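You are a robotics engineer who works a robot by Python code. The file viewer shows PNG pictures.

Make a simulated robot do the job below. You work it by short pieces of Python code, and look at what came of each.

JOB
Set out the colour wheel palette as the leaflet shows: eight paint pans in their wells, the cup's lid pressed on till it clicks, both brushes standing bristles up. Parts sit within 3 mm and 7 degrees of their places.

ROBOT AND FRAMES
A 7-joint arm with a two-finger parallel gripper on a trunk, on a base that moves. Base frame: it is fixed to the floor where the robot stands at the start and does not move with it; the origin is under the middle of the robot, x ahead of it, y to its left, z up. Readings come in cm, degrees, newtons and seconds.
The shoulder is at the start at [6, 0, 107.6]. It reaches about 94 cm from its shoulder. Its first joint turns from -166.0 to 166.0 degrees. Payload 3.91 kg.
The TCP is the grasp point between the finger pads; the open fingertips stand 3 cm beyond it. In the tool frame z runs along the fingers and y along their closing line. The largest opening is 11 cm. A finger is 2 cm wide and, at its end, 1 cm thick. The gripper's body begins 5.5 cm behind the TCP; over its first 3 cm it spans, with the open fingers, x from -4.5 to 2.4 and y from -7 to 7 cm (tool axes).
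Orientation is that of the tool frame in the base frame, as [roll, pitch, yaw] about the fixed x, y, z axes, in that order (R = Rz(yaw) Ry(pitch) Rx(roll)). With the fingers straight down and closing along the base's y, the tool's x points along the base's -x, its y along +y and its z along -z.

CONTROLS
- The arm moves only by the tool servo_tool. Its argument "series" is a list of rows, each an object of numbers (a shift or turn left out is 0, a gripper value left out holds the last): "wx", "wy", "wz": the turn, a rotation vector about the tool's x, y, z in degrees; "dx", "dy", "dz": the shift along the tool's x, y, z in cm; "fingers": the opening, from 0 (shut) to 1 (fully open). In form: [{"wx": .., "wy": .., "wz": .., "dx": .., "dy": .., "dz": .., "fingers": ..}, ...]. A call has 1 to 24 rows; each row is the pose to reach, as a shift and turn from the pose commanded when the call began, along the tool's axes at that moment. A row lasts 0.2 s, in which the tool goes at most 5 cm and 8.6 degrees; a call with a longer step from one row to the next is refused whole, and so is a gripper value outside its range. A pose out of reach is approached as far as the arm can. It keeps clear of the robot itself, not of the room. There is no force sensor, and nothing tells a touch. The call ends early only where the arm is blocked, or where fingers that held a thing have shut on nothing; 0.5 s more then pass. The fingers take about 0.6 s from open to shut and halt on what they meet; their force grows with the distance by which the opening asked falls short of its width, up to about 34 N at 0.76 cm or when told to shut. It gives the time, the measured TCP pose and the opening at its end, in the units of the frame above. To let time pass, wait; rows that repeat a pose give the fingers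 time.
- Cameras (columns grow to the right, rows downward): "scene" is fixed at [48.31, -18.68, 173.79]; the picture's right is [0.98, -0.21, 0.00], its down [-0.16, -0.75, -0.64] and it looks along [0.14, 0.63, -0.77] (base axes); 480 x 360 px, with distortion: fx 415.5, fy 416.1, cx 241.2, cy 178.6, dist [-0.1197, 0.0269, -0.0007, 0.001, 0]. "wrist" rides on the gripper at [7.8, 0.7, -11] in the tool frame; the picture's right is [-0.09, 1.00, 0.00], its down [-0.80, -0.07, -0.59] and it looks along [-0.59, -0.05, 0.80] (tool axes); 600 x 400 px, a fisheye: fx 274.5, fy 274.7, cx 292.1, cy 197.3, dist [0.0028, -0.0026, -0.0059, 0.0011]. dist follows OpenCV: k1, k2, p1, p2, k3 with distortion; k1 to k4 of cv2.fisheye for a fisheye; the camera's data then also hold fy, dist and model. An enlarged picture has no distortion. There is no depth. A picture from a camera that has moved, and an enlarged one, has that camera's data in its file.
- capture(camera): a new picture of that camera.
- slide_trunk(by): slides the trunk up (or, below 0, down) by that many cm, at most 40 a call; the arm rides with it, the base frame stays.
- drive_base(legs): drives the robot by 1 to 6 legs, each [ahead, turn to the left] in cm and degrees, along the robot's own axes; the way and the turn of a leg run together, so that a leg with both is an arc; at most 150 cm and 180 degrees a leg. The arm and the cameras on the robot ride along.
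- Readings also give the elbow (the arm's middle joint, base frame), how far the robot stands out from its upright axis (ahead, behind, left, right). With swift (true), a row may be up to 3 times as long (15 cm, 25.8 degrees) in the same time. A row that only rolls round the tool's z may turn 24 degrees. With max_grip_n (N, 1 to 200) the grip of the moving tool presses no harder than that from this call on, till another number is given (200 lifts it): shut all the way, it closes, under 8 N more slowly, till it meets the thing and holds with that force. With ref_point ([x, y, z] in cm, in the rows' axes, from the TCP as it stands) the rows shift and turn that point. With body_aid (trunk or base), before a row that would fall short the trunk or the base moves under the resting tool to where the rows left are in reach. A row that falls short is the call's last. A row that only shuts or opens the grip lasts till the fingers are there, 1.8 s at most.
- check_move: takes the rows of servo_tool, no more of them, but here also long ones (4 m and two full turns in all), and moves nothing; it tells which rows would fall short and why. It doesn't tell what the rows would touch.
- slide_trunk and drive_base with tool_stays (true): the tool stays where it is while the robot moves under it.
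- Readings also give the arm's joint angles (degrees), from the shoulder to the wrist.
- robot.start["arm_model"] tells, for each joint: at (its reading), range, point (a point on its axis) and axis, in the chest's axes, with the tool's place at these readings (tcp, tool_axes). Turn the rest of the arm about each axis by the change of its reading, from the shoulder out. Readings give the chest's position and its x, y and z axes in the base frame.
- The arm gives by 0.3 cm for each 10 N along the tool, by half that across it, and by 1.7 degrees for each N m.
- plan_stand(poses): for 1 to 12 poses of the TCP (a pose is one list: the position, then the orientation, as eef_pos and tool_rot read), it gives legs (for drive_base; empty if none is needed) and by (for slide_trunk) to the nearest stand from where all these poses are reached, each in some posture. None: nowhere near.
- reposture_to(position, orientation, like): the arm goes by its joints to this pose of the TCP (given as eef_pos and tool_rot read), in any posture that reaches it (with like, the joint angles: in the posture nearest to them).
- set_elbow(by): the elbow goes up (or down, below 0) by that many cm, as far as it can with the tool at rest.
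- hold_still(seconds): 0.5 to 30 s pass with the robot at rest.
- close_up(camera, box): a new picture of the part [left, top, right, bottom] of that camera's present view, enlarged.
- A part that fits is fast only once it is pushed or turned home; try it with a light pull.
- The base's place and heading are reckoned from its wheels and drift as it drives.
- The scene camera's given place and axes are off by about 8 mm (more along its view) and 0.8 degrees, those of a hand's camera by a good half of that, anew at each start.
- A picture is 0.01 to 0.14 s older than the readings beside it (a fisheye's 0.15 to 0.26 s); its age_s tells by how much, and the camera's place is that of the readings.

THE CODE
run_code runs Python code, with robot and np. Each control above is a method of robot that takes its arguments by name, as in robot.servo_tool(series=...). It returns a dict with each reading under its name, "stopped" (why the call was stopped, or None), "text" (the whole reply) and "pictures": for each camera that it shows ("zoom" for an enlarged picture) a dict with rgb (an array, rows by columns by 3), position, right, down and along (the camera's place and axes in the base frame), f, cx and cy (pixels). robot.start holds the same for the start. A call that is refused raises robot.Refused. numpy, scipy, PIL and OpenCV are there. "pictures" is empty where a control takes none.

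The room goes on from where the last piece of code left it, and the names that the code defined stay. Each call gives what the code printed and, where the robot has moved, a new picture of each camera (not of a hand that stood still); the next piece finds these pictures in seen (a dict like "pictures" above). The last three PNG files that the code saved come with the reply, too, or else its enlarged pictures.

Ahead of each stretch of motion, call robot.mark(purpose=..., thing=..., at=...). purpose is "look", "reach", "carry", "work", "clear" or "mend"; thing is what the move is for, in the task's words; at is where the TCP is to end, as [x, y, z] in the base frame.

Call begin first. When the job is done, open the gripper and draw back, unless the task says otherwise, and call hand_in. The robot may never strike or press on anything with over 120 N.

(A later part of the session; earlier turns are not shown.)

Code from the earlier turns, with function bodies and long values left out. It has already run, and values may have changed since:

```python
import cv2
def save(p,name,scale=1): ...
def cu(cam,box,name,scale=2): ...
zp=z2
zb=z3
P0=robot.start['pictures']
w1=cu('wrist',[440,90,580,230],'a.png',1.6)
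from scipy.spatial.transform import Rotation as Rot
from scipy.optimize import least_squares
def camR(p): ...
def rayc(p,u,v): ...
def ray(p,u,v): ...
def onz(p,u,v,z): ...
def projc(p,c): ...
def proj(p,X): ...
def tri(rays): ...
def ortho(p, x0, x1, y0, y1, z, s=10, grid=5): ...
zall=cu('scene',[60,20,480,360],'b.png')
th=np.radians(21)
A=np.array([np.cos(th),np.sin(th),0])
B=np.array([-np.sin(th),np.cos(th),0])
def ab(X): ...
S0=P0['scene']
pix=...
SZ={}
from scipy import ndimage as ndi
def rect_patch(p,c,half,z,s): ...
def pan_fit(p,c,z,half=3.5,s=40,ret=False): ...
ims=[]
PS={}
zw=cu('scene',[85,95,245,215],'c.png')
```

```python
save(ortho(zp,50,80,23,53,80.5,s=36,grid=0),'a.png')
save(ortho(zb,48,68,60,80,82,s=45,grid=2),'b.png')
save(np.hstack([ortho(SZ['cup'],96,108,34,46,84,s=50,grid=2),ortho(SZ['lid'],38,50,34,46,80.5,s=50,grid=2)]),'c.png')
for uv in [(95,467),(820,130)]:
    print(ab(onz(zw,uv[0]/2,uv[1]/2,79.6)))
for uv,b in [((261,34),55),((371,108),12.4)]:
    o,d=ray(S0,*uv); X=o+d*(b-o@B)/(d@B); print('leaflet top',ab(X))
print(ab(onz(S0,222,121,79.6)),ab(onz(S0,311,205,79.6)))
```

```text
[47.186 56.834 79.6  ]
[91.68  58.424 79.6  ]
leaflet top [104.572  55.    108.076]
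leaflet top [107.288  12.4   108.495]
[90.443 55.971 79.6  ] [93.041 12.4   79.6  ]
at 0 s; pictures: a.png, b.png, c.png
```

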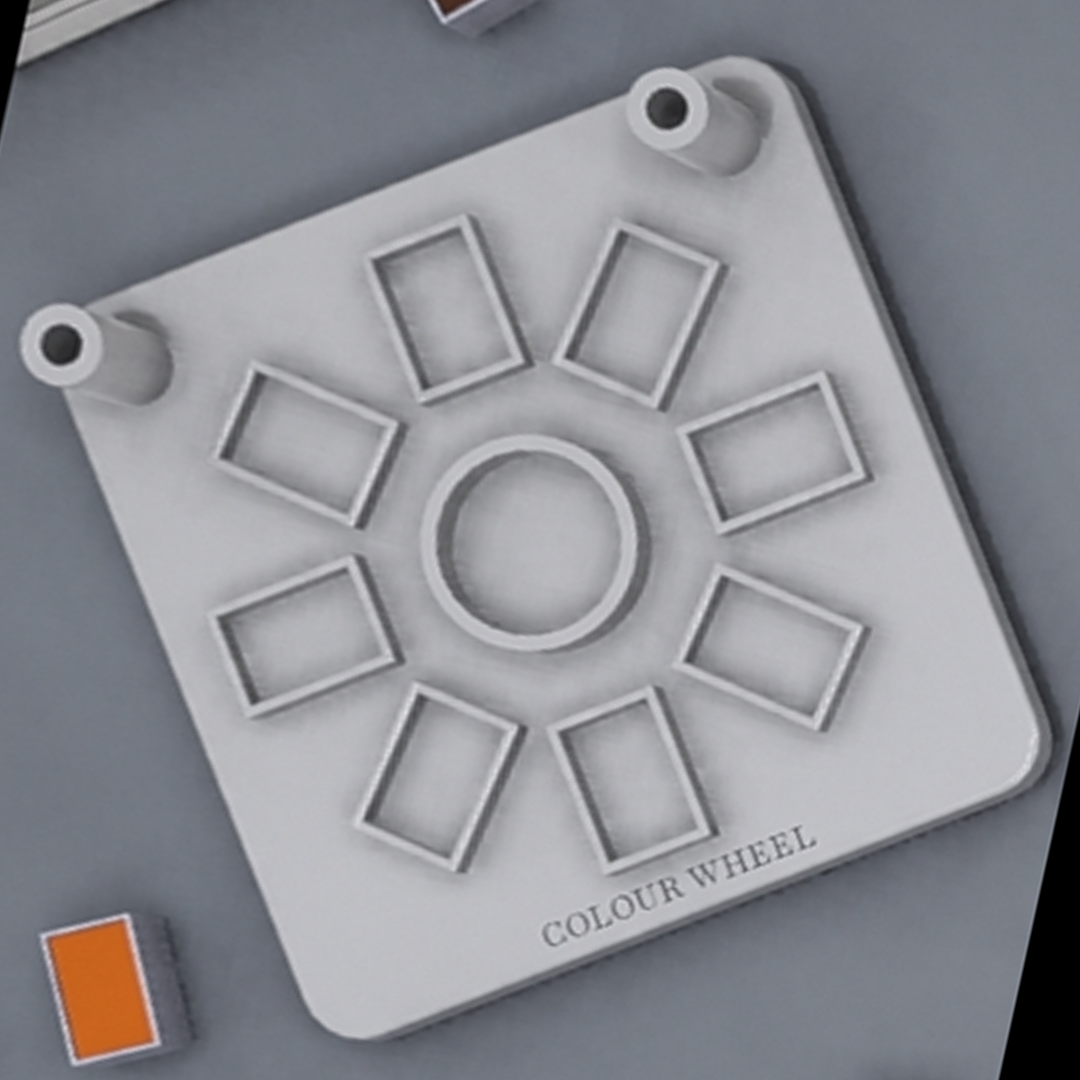

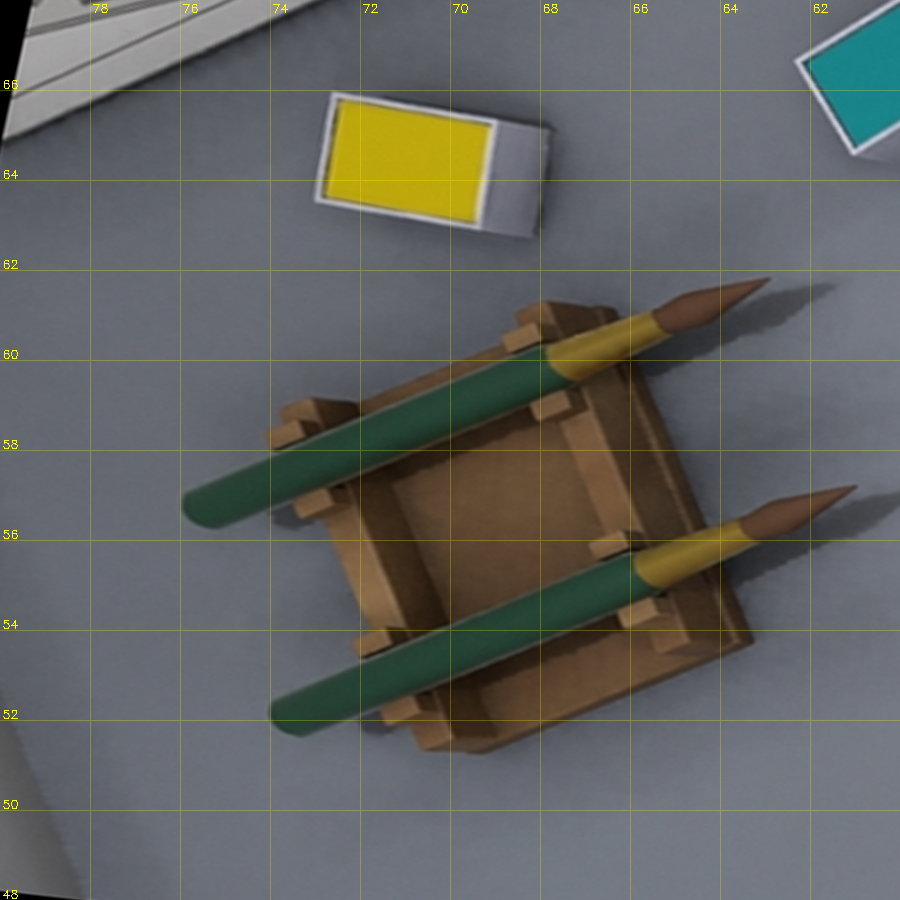

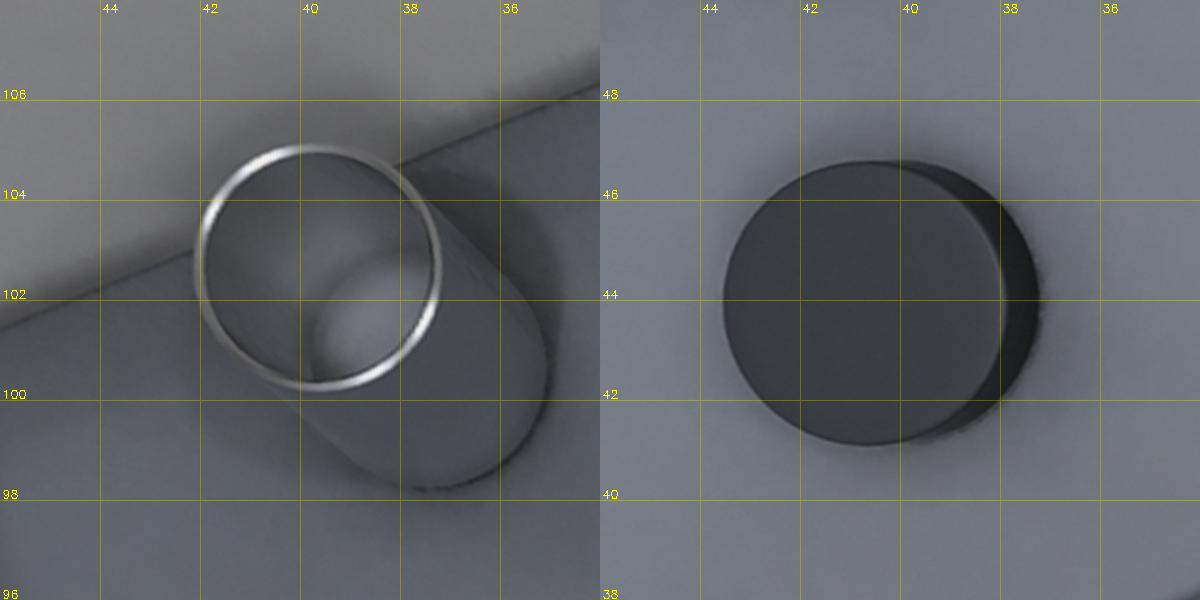

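```python
AM=robot.start['arm_model']; q0=np.array(AM['at']); QR=np.array(AM['range']); PT=np.array(AM['point']); AX=np.array(AM['axis'],float); AX/=np.linalg.norm(AX,axis=1)[:,None]
def rodr(a,t):
    K=np.array([[0,-a[2],a[1]],[a[2],0,-a[0]],[-a[1],a[0],0]]); return np.eye(3)+np.sin(t)*K+(1-np.cos(t))*K@K
def fk(q):
    R=np.eye(3);t=np.zeros(3);pts=[]
    for i in range(7):
        pts.append(R@PT[i]+t)
        Ri=rodr(AX[i],np.radians(q[i]-q0[i])); t=t+R@(PT[i]-Ri@PT[i]); R=R@Ri
    return R@np.array(AM['tcp'])+t, R@np.array(AM['tool_axes']).T, np.array(pts)
def Rz(d): return rodr([0,0,1],np.radians(d))
def Ry(d): return rodr([0,1,0],np.radians(d))
def Rx(d): return rodr([1,0,0],np.radians(d))
R0=np.diag([-1.,1,-1])
def Rtool(psi,tilt=0):  # tilt>0: fingers point forward along heading psi
    return Rz(psi)@Ry(-tilt)@R0
def ik(p,R,qi,w=0.02):
    def f(q):
        a,b,_=fk(q); return np.r_[a-p,30*Rot.from_matrix(b@R.T).as_rotvec(),w*(q-qi)*0.1,w*q[2]*0.3]
    s=least_squares(f,np.clip(qi,QR[:,0]+1,QR[:,1]-1),bounds=(QR[:,0],QR[:,1]),max_nfev=60)
    return s.x,np.linalg.norm(s.fun[:6])
C0=np.array([64.9,38.1,0]); PA=21.3
wang={'red':0,'orange':-45,'yellow':-90,'green':-135,'teal':180,'blue':135,'purple':90,'pink':45}
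psis={'blue':(96,156),'yellow':(80,111),'red':(95,21),'purple':(8,-69),'green':(-18,66),'orange':(14,-24),'pink':(82,66),'teal':(121,21)}
T=[]
for k,(a,b) in psis.items():
    T.append((k,np.r_[PS[k][0][:2],83],Rtool(a)))
    T.append((k+'W',C0+Rz(PA+wang[k])@[7,0,0]+[0,0,84],Rtool(b)))
T+=[('cup',np.array([102.5,39.5,83.5]),Rtool(15,45)),('cupW',C0+[-1,0,84],Rtool(15,45)),('lid',np.array([44,40.7,83]),Rtool(21)),('lidW',C0+[0,0,87],Rtool(21)),
    ('br1',np.array([54.5,67.5,83.5]),Rtool(112,45)),('br2',np.array([59,69.5,83.5]),Rtool(112,45)),
    ('sL',np.array([69.6,49.1,88]),Rtool(112,-45)),('sL2',np.array([69.6,49.1,88]),Rtool(160,-45)),('sR',np.array([76.2,33.1,88]),Rtool(160,-45)),
    ('br1f',np.array([54.5,67.5,83.5]),Rtool(-68,-45)),('sLf',np.array([69.6,49.1,88]),Rtool(0,45)),('sRf',np.array([76.2,33.1,88]),Rtool(0,45))]
def test_stand(sa,sb,h,head=21):
    sh=sa*A+sb*B; ch=sh-Rz(head)@[6,0,0]+[0,0,h]
    print('stand',sa,sb,h,ch)
    for n,p,R in T:
        pl=Rz(-head)@(p-ch); Rl=Rz(-head)@R
        az=np.degrees(np.arctan2(pl[1],pl[0]-6)); ps=np.degrees(np.arctan2(-Rl[0,1],Rl[1,1]))
        q,e=ik(pl,Rl,np.array([-az,30,0,90,0,60,-(ps-az)]))
        print('  %8s'%n,np.round(q),round(e,2))
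test_stand(28,8,107.6)
```

```text
stand 28 8 107.6 [ 17.672  15.353 107.6  ]
      blue [-35.  43.  -0. 110.  -0.  27. -40.] 0.0
     blueW [ -13.   37.   -0.  121.   -0.   22. -122.] 0.0
    yellow [-32.  68.   0.  54.  -0.  58. -27.] 0.0
   yellowW [  3.  40.  -0. 113.  -0.  26. -93.] 0.0
       red [-55.  44.  -0. 106.   0.  29. -19.] 0.0
      redW [-5. 47. -0. 98. -0. 35.  5.] 0.0
    purple [-51.  36.  -0. 129.   0.  15.  64.] 0.0
   purpleW [-14.  41.  -0. 111.  -0.  28. 104.] 0.0
     green [ -3.  31.  -1. 147.  13.   3.  28.] 1.21
    greenW [  1.  36.  -0. 123.  -0.  20. -46.] 0.0
    orange [-27.  39.  -0. 119.  -0.  22.  34.] 0.0
   orangeW [  1.  44.  -0. 103.  -0.  32.  44.] 0.0
      pink [-47.  48.  -0.  97.  -0.  35. -14.] 0.0
     pinkW [-10.  45.  -0. 102.  -0.  33. -35.] 0.0
      teal [-24.  57.   0.  78.  -0.  46. -76.] 0.0
     tealW [ -6.  35.  -0. 127.   0.  18.   6.] 0.0
       cup [ 5. 72. -1. 54. -1.  9.  2.] 0.0
      cupW [-14.  42.  -3. 139.  16. -45.   3.] 0.0
       lid [-27.  32.  -0. 141.   0.   7.  27.] 0.0
      lidW [ -5.  37.  -0. 113.  -0.  30.   5.] 0.0
       br1 [ -21.   53.    4.  100.   81.   39. -140.] 0.0
       br2 [ -18.   57.    6.   89.   70.   40. -129.] 0.0
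        sL [-29.  57.  -4.  79. -39.  71. -42.] 0.0
       sL2 [-29.  45.  -3. 108. -80.  40. -41.] 0.0
        sR [  -2.   41.    5.  117. -109.   36.  -31.] 0.0
      br1f [-21.  53.   4. 100.  81.  39.  40.] 0.0
       sLf [-29.  42.  -7. 116.  68. -29. -27.] 0.0
       sRf [ -6.  40.  -6. 123.  29. -27.  -7.] 0.0
at 0 s; pictures: none, as the robot has not moved
```

```python
for i,(u,v) in enumerate([(235,215),(280,215),(235,258),(280,258)]):
    SZ['pal%d'%i]=robot.close_up(camera='scene',box=[u-40,v-30,u+40,v+30])['pictures']['zoom']
test_stand(25.6,14.1,107.6,55)
robot.mark(purpose='reach',thing='blue paint pan',at=[48.6,52.1,113.1])
r=robot.drive_base(legs=[[6,55],[18,0]])
print(r['text'])
```

```text
stand 25.6 14.1 107.6 [ 15.405  17.423 107.6  ]
      blue [  6.  42.  -0. 112.  -0.  26. -47.] 0.0
     blueW [  30.   38.   -0.  119.   -0.   23. -131.] 0.0
    yellow [  8.  66.   0.  58.  -0.  56. -33.] 0.0
   yellowW [  44.   43.   -0.  107.   -0.   30. -100.] 0.0
       red [-14.  42.  -0. 113.  -0.  25. -26.] 0.0
      redW [36. 49. -0. 93. -0. 38. -2.] 0.0
    purple [ -8.  34.  -0. 134.   0.  12.  55.] 0.0
   purpleW [ 28.  42.  -0. 108.  -0.  29.  96.] 0.0
     green [ 44.  31.   0. 145.   0.   4.  29.] 0.0
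    greenW [ 43.  39.  -0. 118.   0.  24. -54.] 0.0
    orange [ 16.  39.  -0. 119.  -0.  22.  25.] 0.0
   orangeW [41. 47. -0. 97. -0. 36. 38.] 0.0
      pink [ -7.  46.  -0. 102.  -0.  32. -20.] 0.0
     pinkW [ 31.  47.  -0.  98.  -0.  35. -42.] 0.0
      teal [ 16.  57.   0.  78.  -0.  46. -82.] 0.0
     tealW [ 37.  37.  -0. 123.   0.  21.  -3.] 0.0
       cup [ 45.  80.   2.  37.   6.  18. -10.] 0.0
      cupW [ 33.  42.  -1. 136.   6. -43.   1.] 0.0
       lid [ 19.  32.  -0. 141.   0.   7.  15.] 0.0
      lidW [ 36.  39.  -0. 109.  -0.  33.  -2.] 0.0
       br1 [  21.   53.    5.  100.   74.   41. -140.] 0.0
       br2 [  23.   58.    6.   89.   65.   43. -130.] 0.0
        sL [ 11.  57.  -4.  80. -42.  68. -46.] 0.0
       sL2 [ 13.  45.  -1. 108. -88.  37. -40.] 0.0
        sR [   7.   50.  -35.  113.   41.  -10. -172.] 0.01
      br1f [ 21.  53.   5. 100.  74.  41.  40.] 0.0
       sLf [ 11.  42.  -9. 116.  56. -25. -21.] 0.0
       sRf [ 37.  41.  -5. 117.  20. -24.  -6.] 0.0
clock: 4.6
eef_pos: [47.71, 52.73, 113.08]
tool_rot: [-179.9, 0.0, -124.1]
grip_width: 10.99
joint angles: [-27.0, 9.7, -41.4, 107.1, 7.0, 65.7, -16.8]
elbow: [22.02, 31.39, 144.68]
trunk travel left (down, up): [-52.1, 8.9]
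robot x, y, heading: [14.82, 17.85, 55.9]
stands out: [52.5, 25.0, 28.0, 25.8]
chest position: [15.05, 17.4, 107.46]
chest axes: [[0.5613, 0.8276, -0.0001], [-0.8276, 0.5613, -0.0001], [0.0, 0.0002, 1.0]]
at 5 s; pictures: scene, wrist, 032_zoom.png, 033_zoom.png, 034_zoom.png
```

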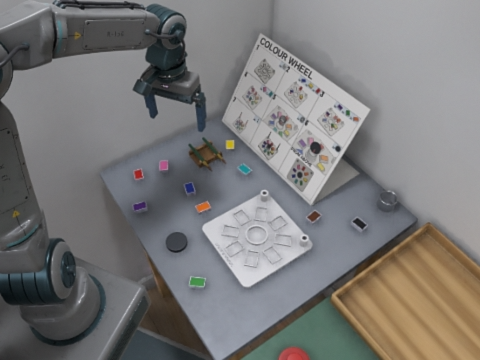

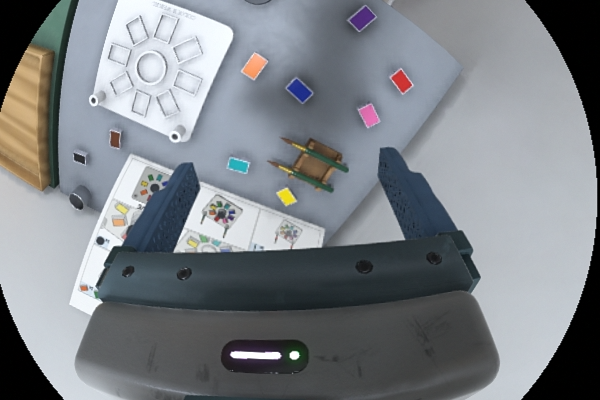

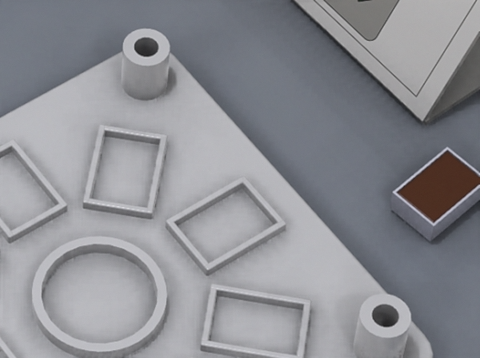

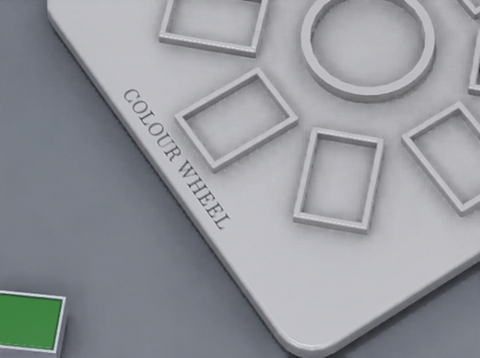

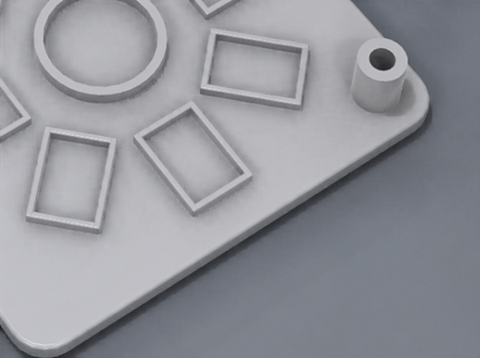

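```python
last=r
def zoom_at(cam,X,half,ref=None):
    ref=ref or robot.capture(camera=cam)['pictures'][cam]
    X=np.array(X,float); d=X-ref['position']; dist=np.linalg.norm(d)
    u,v=proj(ref,X)[0]; h=max(half/dist*ref['f'],8)
    H,W=ref['rgb'].shape[:2]
    box=[max(0,u-h),max(0,v-h),min(W,u+h),min(H,v+h)]
    if box[2]-box[0]<8 or box[3]-box[1]<8: return None
    return robot.close_up(camera=cam,box=[int(round(b)) for b in box])['pictures']['zoom']
rc=robot.capture(camera='wrist'); ref=rc['pictures']['wrist']; print(rc['text'])
print({k:v for k,v in ref.items() if k!='rgb'})
g=cu('scene',[100,30,240,140],'a.png')
z=zoom_at('wrist',PS['blue'][0],3,ref); save(z,'b.png',1.5); print({k:v for k,v in z.items() if k!='rgb'},z['rgb'].shape)
z=zoom_at('wrist',C0+[0,0,80],12,ref); save(z,'c.png',1.5); print({k:v for k,v in z.items() if k!='rgb'},z['rgb'].shape)
```

```text
taken
{'position': array([ 42.92,  46.72, 124.17]), 'right': array([-0.775,  0.631, -0.   ]), 'down': array([0.508, 0.624, 0.594]), 'along': array([ 0.375,  0.461, -0.804]), 'f': 274.5, 'cx': 292.1, 'cy': 197.3, 'fy': 274.7, 'dist': array([ 0.003, -0.003, -0.006,  0.001]), 'model': 'fisheye', 'age_s': 0.215}
{'position': array([ 42.92,  46.72, 124.17]), 'right': array([-0.775,  0.631, -0.   ]), 'down': array([0.508, 0.624, 0.594]), 'along': array([ 0.375,  0.461, -0.804]), 'f': 2238.3, 'cx': 227.0, 'cy': 1128.6, 'age_s': 0.215} (600, 600, 3)
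{'position': array([ 42.92,  46.72, 124.17]), 'right': array([-0.775,  0.631, -0.   ]), 'down': array([0.508, 0.624, 0.594]), 'along': array([ 0.375,  0.461, -0.804]), 'f': 690.2, 'cx': 774.3, 'cy': 735.4, 'age_s': 0.215} (600, 600, 3)
at 5 s; pictures: a.png, b.png, c.png
```

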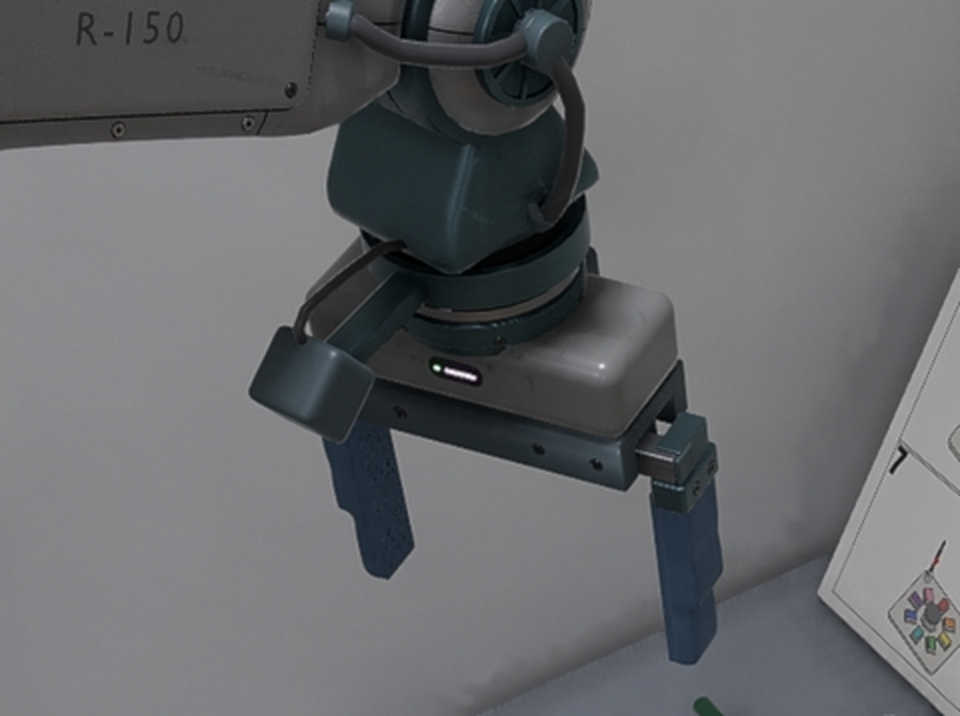

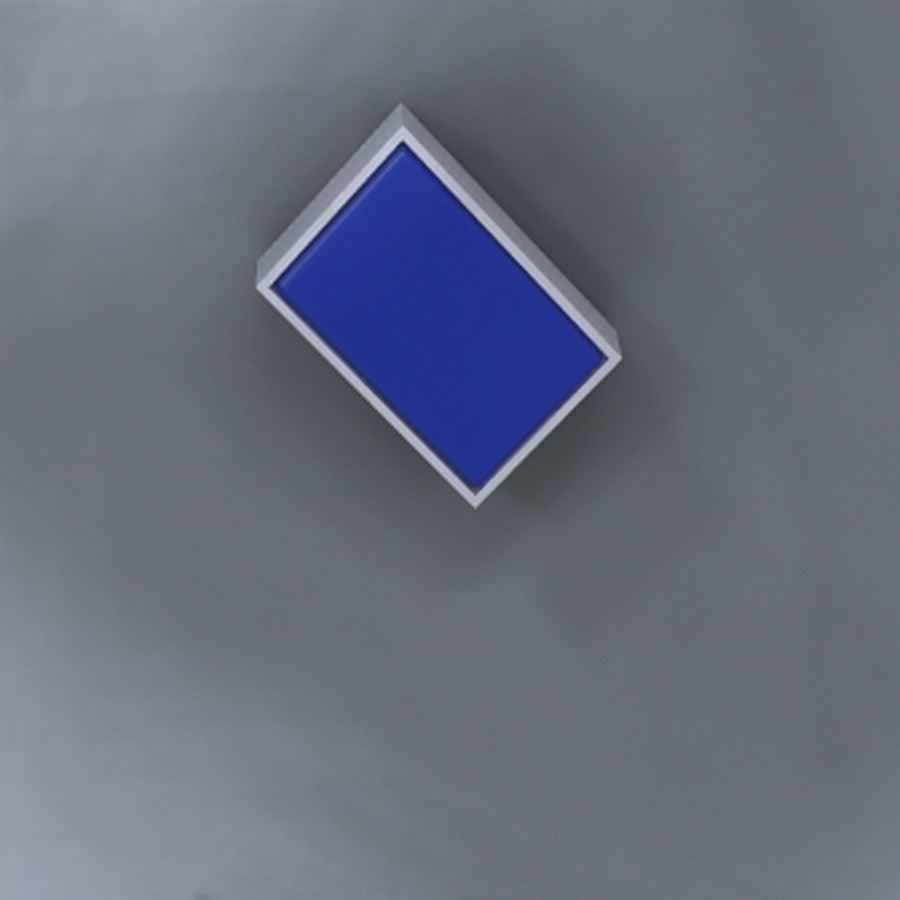

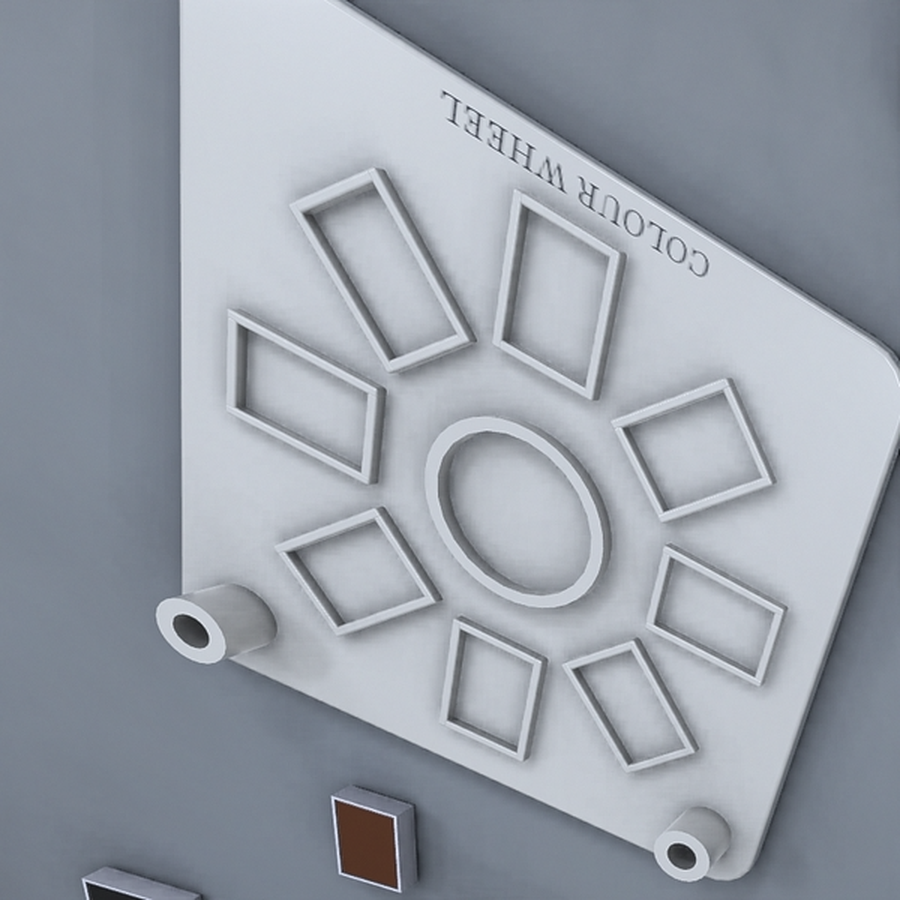

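```python
def pose_of(r):
    return np.array(r['eef_pos'],float), Rot.from_euler('xyz',r['tool_rot'],degrees=True).as_matrix()
# nominal camera-in-tool from the start picture
_p,_R=pose_of(robot.start); CT0=_R.T@(P0['wrist']['position']-_p); CR0=_R.T@camR(P0['wrist'])
_p,_R=pose_of(last); print(CT0,_R.T@(ref['position']-_p)); print(CR0,_R.T@camR(ref))
def gray(p):
    if 'g' not in p: p['g']=cv2.GaussianBlur(p['rgb'].astype(np.float32).min(2),(0,0),0.8)
    return p['g']
def edges(p,X,N,w,sign,n=41,thr=4,img=None):
    # along X + t N find the strongest edge with the given sign; returns t and strength
    ts=np.linspace(-w,w,n); Q=X[:,None,:]+ts[None,:,None]*N[:,None,:]
    uv=proj(p,Q.reshape(-1,3)); g=gray(p) if img is None else img
    v=ndi.map_coordinates(g,[uv[:,1],uv[:,0]],order=1,cval=np.nan).reshape(len(X),n)
    d=ndi.gaussian_filter1d(v,1.3,axis=1,order=1,mode='nearest'); d=np.abs(d) if sign==0 else d*sign
    t=np.full(len(X),np.nan); st=np.zeros(len(X))
    for i in range(len(X)):
        if np.isnan(d[i]).any(): continue
        j=np.argmax(d[i])
        if 1<j<n-2 and (abs(v[i,min(j+3,n-1)]-v[i,max(j-3,0)]))>thr:
            a,b,c=d[i,j-1:j+2]; t[i]=ts[j]+(ts[1]-ts[0])*0.5*(a-c)/(a-2*b+c); st[i]=b
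    return t,st
def robline(s,t,tol=0.02):
    ok=~np.isnan(t)
    if ok.sum()<8: return None
    s=s[ok];t=t[ok];best=None
    for i in range(len(s)):
        for j in range(i+4,len(s),2):
            m=(t[j]-t[i])/(s[j]-s[i]); inl=abs(t-t[i]-m*(s-s[i]))<tol
            if abs(m)<0.15 and (best is None or inl.sum()>best.sum()): best=inl
    if best is None or best.sum()<0.55*len(ok): return None
    return np.polyfit(s[best],t[best],1)
def rect_fit(p,c,ang,L,W,w,sign,ret_lines=False):
    e1=Rz(ang)[:,0];e2=Rz(ang)[:,1];lines=[]
    for n,tv,h,l in [(e1,e2,L/2,W/2),(e2,-e1,W/2,L/2),(-e1,-e2,L/2,W/2),(-e2,e1,W/2,L/2)]:
        s=np.linspace(-l+0.3,l-0.3,24); X=c+n*h+s[:,None]*tv
        t,_=edges(p,X,np.tile(n,(24,1)),w,sign); f=robline(s,t)
        if f is None: return None
        lines.append((c+n*(h+f[1]),tv+f[0]*n))
    cs=[]
    for i in range(4):
        (a,d),(b,e)=lines[i],lines[(i+1)%4]; k=np.linalg.solve(np.stack([d[:2],-e[:2]],1),(b-a)[:2]); cs.append(a+k[0]*d)
    return np.array(cs)   # (+,+),(-,+),(-,-),(+,-)
def rect_par(cs):
    d1=(cs[0]-cs[1]+cs[3]-cs[2])/2; d2=(cs[0]-cs[3]+cs[1]-cs[2])/2
    v=d1*np.linalg.norm(d1)+Rz(-90)@d2*np.linalg.norm(d2)
    return cs.mean(0),np.degrees(np.arctan2(v[1],v[0])),np.linalg.norm(d1),np.linalg.norm(d2)
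def circ_fit(p,c,r,w,sign,arc=None,minfrac=0.6,img=None,thr=4,tol=0.025):
    a=np.radians(np.arange(0,360,5.) if arc is None else arc); N=np.stack([np.cos(a),np.sin(a),0*a],1)
    t,_=edges(p,c+r*N,N,w,sign,img=img,thr=thr); ok=~np.isnan(t)
    if ok.mean()<minfrac: return None
    Q=(c+(r+t[:,None])*N)[ok]
    s=least_squares(lambda x:np.hypot(Q[:,0]-x[0],Q[:,1]-x[1])-x[2],[c[0],c[1],r],loss='soft_l1',f_scale=0.02)
    s=least_squares(lambda x:np.hypot(Q[:,0]-x[0],Q[:,1]-x[1])-x[2],s.x,loss='cauchy',f_scale=0.01)
    fr=(abs(s.fun)<tol).sum()/len(a)
    if fr<minfrac: return None
    return np.array([s.x[0],s.x[1],c[2]]),s.x[2],fr
PL,PW=3.8,2.5
def meas_pan(p,c,ang):
    ce,a,sz=pan_fit(p,c,c[2])
    if not(3.0<sz[0]<3.9 and 1.9<sz[1]<2.6): return None
    a=ang+((a-ang+90)%180-90)
    cs=rect_fit(p,ce,a,PL,PW,0.17,-1)
    if cs is None: return None
    ce,a,L,W=rect_par(cs)
    return rect_fit(p,ce,a,L,W,0.1,-1)
V1={}
for k in PS:
    cs=meas_pan(SZ[k],PS[k][0],PS[k][1]); print(k,'scene',None if cs is None else np.round(np.r_[rect_par(cs)],3))
    V1[k]=zoom_at('wrist',PS[k][0],3.5,ref)
    if V1[k] is None: continue
    cs=meas_pan(V1[k],PS[k][0],PS[k][1]); print(k,'wrist',None if cs is None else np.round(np.r_[rect_par(cs)],3))
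SK={'sockL':onz(zp,254,26.5,83.4),'sockR':onz(zp,390,179,83.4)}
for k in SK:
    V1[k]=zoom_at('wrist',SK[k],3,ref)
    print(k,circ_fit(SZ[k],SK[k],0.57,0.3,1))
V1['centre']=zoom_at('wrist',C0+[0,0,81],5,ref)
print(circ_fit(SZ['centre'],C0+[-.1,-.1,81],3.0,0.25,-1),circ_fit(SZ['centre'],C0+[-.1,-.1,81],2.6,0.25,1))
for k in wang:
    c=C0+Rz(PA+wang[k])@[7,0,0]+[0,0,80.5]; V1['W'+k]=zoom_at('wrist',c,4,ref)
    for i in range(4):
        o=rect_fit(SZ['pal%d'%i],c,PA+wang[k],4.4,3.1,0.2,-1); n=rect_fit(SZ['pal%d'%i],c,PA+wang[k],4.0,2.7,0.2,1)
        if o is not None and n is not None: print(k,np.round(np.r_[rect_par(o)],3),np.round(np.r_[rect_par(n)],3)); SZ['W'+k]=SZ['pal%d'%i]
V1['cup']=zoom_at('wrist',[102.7,39.8,82],5,ref); V1['brush']=zoom_at('wrist',[56.5,68.5,82],8,ref); V1['lid']=zoom_at('wrist',[44,40.7,80.5],5,ref)
F1=cu('wrist',[140,140,220,220],'a.png',1.5); F2=cu('wrist',[360,130,440,210],'b.png',1.5)
ref1=ref; r1=last
```

```text
[  7.75   0.7  -11.04] [  7.662   0.578 -11.091]
[[-0.089 -0.801 -0.592]
 [ 0.996 -0.071 -0.053]
 [ 0.    -0.594  0.804]] [[-0.088 -0.801 -0.592]
 [ 0.996 -0.072 -0.051]
 [-0.002 -0.594  0.804]]
red scene [35.566 65.768 81.    95.671  3.792  2.522]
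red wrist None
pink scene [43.331 67.647 81.    82.809  3.814  2.52 ]
pink wrist [42.231 66.473 81.    82.843  3.824  2.556]
purple scene [35.205 53.835 81.     7.529  3.761  2.53 ]
purple wrist None
blue scene [49.805 57.347 81.    96.563  3.79   2.52 ]
blue wrist [48.902 55.978 81.    96.71   3.825  2.552]
orange scene [52.523 49.827 81.    13.59   3.768  2.527]
orange wrist None
green scene [ 47.527  27.808  81.    161.379   3.744   2.511]
yellow scene [64.599 71.986 81.    80.474  3.819  2.523]
yellow wrist [63.874 70.781 81.    80.548  3.818  2.552]
teal scene [ 66.764  60.977  81.    121.489   3.781   2.551]
teal wrist None
brown scene [81.462 40.22  81.    29.795  3.797  2.52 ]
brown wrist None
black scene [ 92.889  35.268  81.    118.781   3.77    2.543]
black wrist [ 92.767  33.569  81.    118.862   3.814   2.537]
sockL (array([69.756, 49.123, 83.4  ]), np.float64(0.5656918438870501), np.float64(1.0))
sockR (array([76.108, 32.8  , 83.4  ]), np.float64(0.5667887474575485), np.float64(1.0))
(array([64.863, 38.001, 81.   ]), np.float64(2.9817267305261224), np.float64(0.9861111111111112)) (array([64.862, 38.001, 81.   ]), np.float64(2.561206694113066), np.float64(0.9861111111111112))
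red [71.446 40.715 80.5   21.465  4.461  3.196] [71.448 40.719 80.5   21.467  3.945  2.672]
orange [ 71.333  35.328  80.5   -23.615   4.453   3.212] [ 71.333  35.329  80.5   -23.57    3.912   2.682]
yellow [ 67.445  31.577  80.5   -68.687   4.45    3.197] [ 67.448  31.577  80.5   -68.705   3.926   2.692]
green [  62.082   31.682   80.5   -113.637    4.455    3.188] [  62.079   31.683   80.5   -113.779    3.941    2.682]
green [  62.064   31.664   80.5   -113.622    4.464    3.188] [  62.061   31.667   80.5   -113.659    3.947    2.68 ]
teal [  58.36    35.545   80.5   -158.534    4.449    3.184] [  58.363   35.545   80.5   -158.523    3.944    2.673]
blue [ 58.463  40.944  80.5   156.425   4.424   3.194] [ 58.463  40.948  80.5   156.437   3.933   2.681]
purple [ 62.35   44.677  80.5   111.426   4.442   3.196] [ 62.354  44.684  80.5   111.344   3.925   2.686]
pink [67.728 44.598 80.5   66.408  4.468  3.203] [67.727 44.601 80.5   66.337  3.946  2.668]
pink [67.725 44.582 80.5   66.491  4.471  3.196] [67.723 44.584 80.5   66.423  3.953  2.675]
at 5 s; pictures: a.png, b.png
```

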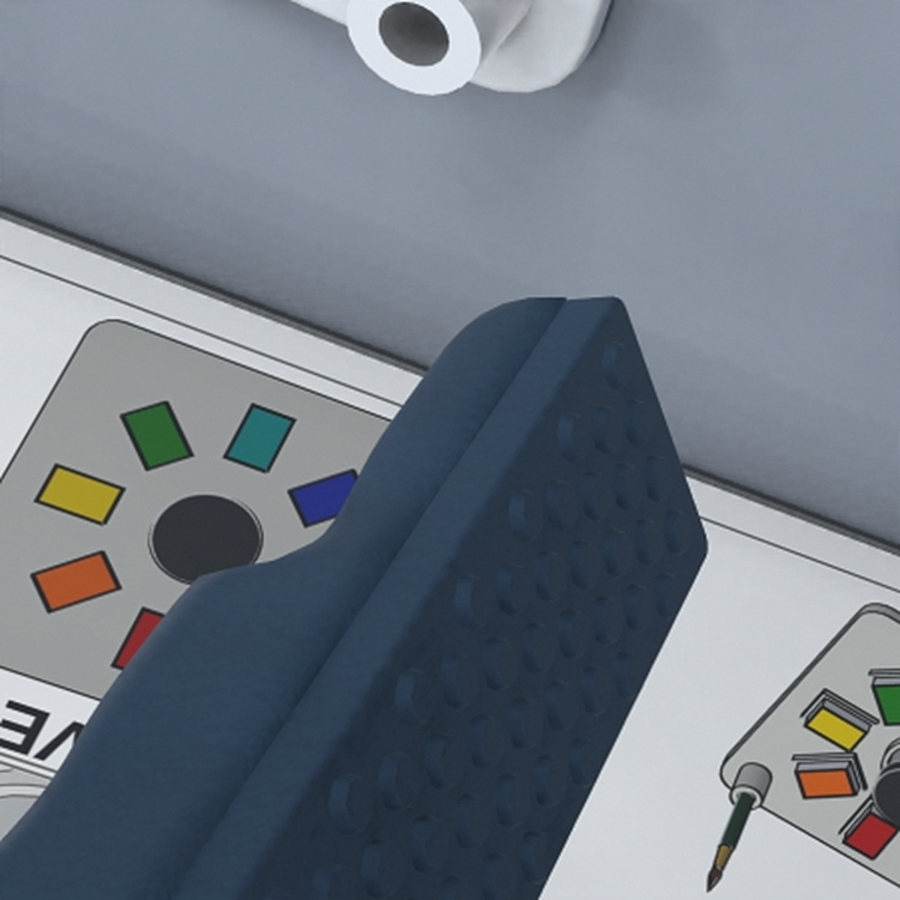

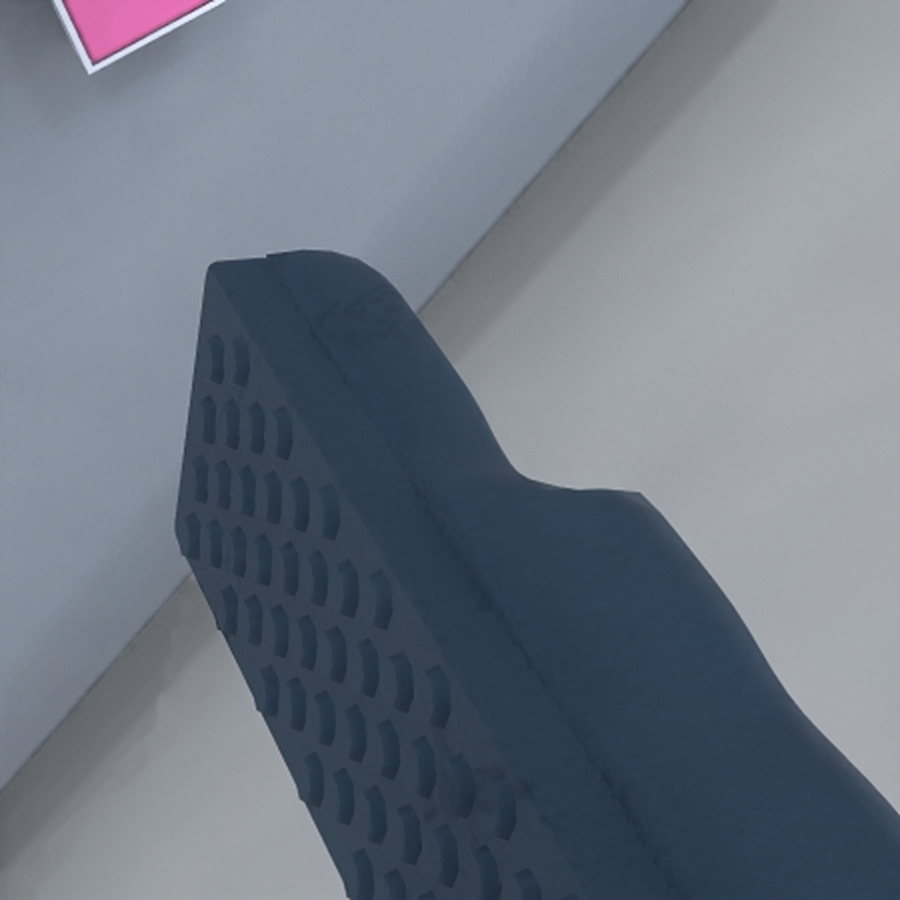

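```python
print(rc.keys())
def tool_ray(p,u,v): return CT0, CR0@rayc(p,u,v)
for p,uvs,y in [(F1,[(622,296),(709,548)],-5.5),(F2,[(209,262),(174,531)],5.5)]:
    for u,v in uvs:
        o,d=tool_ray(p,u/1.5,v/1.5); print(o+d*(y-o[1])/d[1])
def withpose(p,pos,R):
    gray(p); q=dict(p); q['position']=np.array(pos); q['right'],q['down'],q['along']=R[:,0],R[:,1],R[:,2]; return q
def camray(p,X):
    d=(np.atleast_2d(X)-p['position'])@camR(p); return d/np.linalg.norm(d,axis=1)[:,None]
def detect(p,k,c,ang=None,coarse=False):
    """returns dict landmark->3D point (in p's frame, on the plane of c)"""
    if k in PS:
        cs=meas_pan(p,c,ang)
        if cs is None: return {}
        _,_,L,W=rect_par(cs)
        if abs(L/W-1.5)>0.04: return {}
        return {(k,i):cs[i] for i in range(4)}
    if k[0]=='W':
        o=rect_fit(p,c,ang,4.44,3.19,0.22,-1); n=rect_fit(p,c,ang,3.94,2.68,0.22,1)
        if o is None or n is None: return {}
        a,b=rect_par(o),rect_par(n)
        if np.linalg.norm(a[0]-b[0])>0.03 or abs(a[2]-b[2]-0.5)>0.07 or abs(a[3]-b[3]-0.5)>0.07: return {}
        return {(k,0):(a[0]+b[0])/2}
    if k[:4]=='sock':
        f=circ_fit(p,c,0.57,0.45,1,minfrac=0.5)
        if f is None: return {}
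        f=circ_fit(p,f[0],f[1],0.15,1,minfrac=0.8)
        return {} if f is None or abs(f[1]-0.57)>0.06 else {(k,0):f[0]}
    if k=='centre':
        a=circ_fit(p,c,2.98,0.3,-1,minfrac=0.5); b=circ_fit(p,c,2.56,0.3,1,minfrac=0.5)
        if a is None or b is None or np.linalg.norm(a[0]-b[0])>0.04: return {}
        return {(k,0):(a[0]+b[0])/2}
    return {}
OBJ={k:(PS[k][0],PS[k][1]) for k in PS}
OBJ.update({k:(SK[k],0) for k in SK}); OBJ['centre']=(np.array([64.86,38.0,81]),0)
for k in wang: OBJ['W'+k]=(np.array([64.9,38.13,80.5])+Rz(21.45+wang[k])@[7.02,0,0],21.45+wang[k])
obsS={}
for k,(c,a) in OBJ.items():
    for l,X in detect(SZ[k],k,c,a).items(): obsS[l]=camray(SZ[k],X)[0]
print(len(obsS))
obs1={}
for k,(c,a) in OBJ.items():
    if V1.get(k) is None: continue
    off=np.array([-0.9+(c[0]-50)*0.015-(c[1]-57)*0.008,-1.37+(c[1]-57)*0.015,0])
    for dx,dy in [(0,0),(.15,0),(-.15,0),(0,.15),(0,-.15),(.15,.15),(-.15,.15),(.15,-.15),(-.15,-.15)]:
        D=detect(V1[k],k,c+off+[dx,dy,0],a)
        if D: break
    print(k,np.mean(list(D.values()),0)-c if D else None)
    for l,X in D.items(): obs1[l]=camray(V1[k],X)[0]
```

```text
dict_keys(['stopped', 'text', 'taken', 'pictures'])
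[ 1.135 -5.5    1.935]
[-0.642 -5.5    1.897]
[0.094 5.5   3.868]
[-1.997  5.5    3.925]
51
red [-1.264 -1.206  0.   ]
pink [-1.122 -1.14   0.   ]
purple [-1.209 -1.427  0.   ]
blue [-0.902 -1.376  0.   ]
orange [-0.802 -1.479  0.   ]
yellow [-0.719 -1.175  0.   ]
teal [-0.625 -1.342  0.   ]
brown [-0.281 -1.633  0.   ]
black [-0.128 -1.7    0.   ]
sockL [-0.387 -1.559  0.   ]
sockR [-0.17  -1.844  0.   ]
centre [-0.314 -2.15   0.   ]
Wred None
Worange None
Wyellow None
Wgreen None
Wteal None
Wblue None
Wpurple None
Wpink None
at 5 s; pictures: none, as the robot has not moved
```

```python
ST={'p':pose_of(last)[0],'R':pose_of(last)[1],'g':1.0,'r':last}
def ss(x): x=np.clip(x,0,1); return x*x*(3-2*x)
def plan(p1,R1,g1=None,via=(),rw=(0,1),gw=(0,1),v=4.2,w=7.5,nmin=2):
    p0,Ra,g0=ST['p'],ST['R'],ST['g']; g1=g0 if g1 is None else g1
    ctrl=np.array([p0,*via,p1],float); s=np.linspace(0,1,401)
    from scipy.interpolate import BSpline
    k=min(3,len(ctrl)-1); kn=np.r_[[0]*k,np.linspace(0,1,len(ctrl)-k+1),[1]*k]; sp=BSpline(kn,ctrl,k)
    rv=Rot.from_matrix(Ra.T@R1).as_rotvec()
    fr=lambda s:(s if rw==(0,1) else ss((s-rw[0])/(rw[1]-rw[0])))
    cost=np.maximum(np.linalg.norm(np.diff(sp(s),axis=0),axis=1)/v,np.diff(fr(s))*np.degrees(np.linalg.norm(rv))/w)+1e-9
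    cum=np.r_[0,np.cumsum(cost)]; n=max(nmin,int(np.ceil(cum[-1]+1.3)))
    vel=np.minimum(1,np.minimum((np.arange(n)+1)/2.0,(n-np.arange(n))/2.6)); tt=np.cumsum(vel)/vel.sum()*cum[-1]
    out=[]
    for si in np.interp(tt,cum,s):
        out.append((sp(si),Ra@Rot.from_rotvec(rv*fr(si)).as_matrix(),g0+(g1-g0)*np.clip((si-gw[0])/(gw[1]-gw[0]),0,1)))
    return out
def rows_of(path):
    rows=[]
    for p,R,g in path:
        d=ST['R'].T@(p-ST['p']); w=np.degrees(Rot.from_matrix(ST['R'].T@R).as_rotvec())
        rows.append(dict(dx=float(d[0]),dy=float(d[1]),dz=float(d[2]),wx=float(w[0]),wy=float(w[1]),wz=float(w[2]),fingers=float(g)))
    return rows
def run(path,**kw):
    for i in range(0,len(path),24):
        ch=path[i:i+24]; r=robot.servo_tool(series=rows_of(ch),**kw)
        ST.update(p=np.array(ch[-1][0],float),R=ch[-1][1],g=ch[-1][2],r=r)
        p,R=pose_of(r)
        print('t',r['clock'],'pos',p,'err',p-ST['p'],np.degrees(Rot.from_matrix(R@ST['R'].T).as_rotvec()).round(2),'grip',r['grip_width'],'q',r['joint angles'],'chest',r['chest position'])
        if r['stopped'] or np.linalg.norm(p-ST['p'])>1.5:
            print(r['text']); raise RuntimeError('stopped: %s'%r['stopped'])
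    return r
def go(p1,R1=None,g1=None,kw={},**k):
    return run(plan(np.array(p1,float),ST['R'] if R1 is None else R1,g1,**k),**kw)
def shots(keys,half=3.5):
    ref=robot.capture(camera='wrist')['pictures']['wrist']; V={'ref':ref,'r':ST['r'],'cmd':(ST['p'].copy(),ST['R'].copy())}
    for k in keys:
        c=OBJW[k][0]; u,v=proj(ref,c)[0]
        if 15<u<585 and -5<v<250 and np.hypot(u-292,v-197)<285:
            z=zoom_at('wrist',c,4.5 if k=='centre' else 2.5 if k[:4]=='sock' else half,ref)
            if z is not None: V[k]=z
    return V
OBJW={k:(c+np.array([-0.9+(c[0]-50)*0.02,-1.37+(c[1]-57)*0.016,0]),a) for k,(c,a) in OBJ.items()}
robot.mark(purpose='reach',thing='blue paint pan',at=[48.9,56.0,83.3])
r=go([48.9,56.0,94],Rtool(96.7),4.6/11)
print(r['text']); print(r['pictures'].keys())
V2=shots(OBJW); print(V2.keys())
_p,_R=pose_of(r); print(_R.T@(V2['ref']['position']-_p)); print(_R.T@camR(V2['ref']))
```

```text
t 6.3 pos [49.1  55.99 94.03] err [ 0.2  -0.01  0.03] [-0.15  0.39 -0.1 ] grip 4.62 q [-11.2, 29.4, -24.2, 114.1, 18.3, 40.4, -65.2] chest [15.05, 17.41, 107.46]
clock: 6.3
eef_pos: [49.1, 55.99, 94.03]
tool_rot: [179.6, -0.1, -83.4]
grip_width: 4.62
joint angles: [-11.2, 29.4, -24.2, 114.1, 18.3, 40.4, -65.2]
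elbow: [28.32, 41.89, 138.74]
joints allow a turn about the tool's z of: [280.0, -180.0]
trunk travel left (down, up): [-52.1, 8.9]
robot x, y, heading: [14.82, 17.85, 55.8]
stands out: [56.9, 25.0, 28.0, 25.8]
chest position: [15.05, 17.41, 107.46]
chest axes: [[0.5614, 0.8276, -0.0002], [-0.8276, 0.5614, -0.0001], [0.0, 0.0002, 1.0]]
dict_keys([])
dict_keys(['ref', 'r', 'cmd', 'red', 'pink', 'purple', 'blue', 'orange', 'yellow', 'teal', 'sockL'])
[  7.695   0.643 -11.022]
[[-0.088 -0.801 -0.592]
 [ 0.996 -0.071 -0.052]
 [-0.    -0.594  0.804]]
at 6 s; pictures: scene, wrist, 073_zoom.png, 074_zoom.png, 075_zoom.png
```

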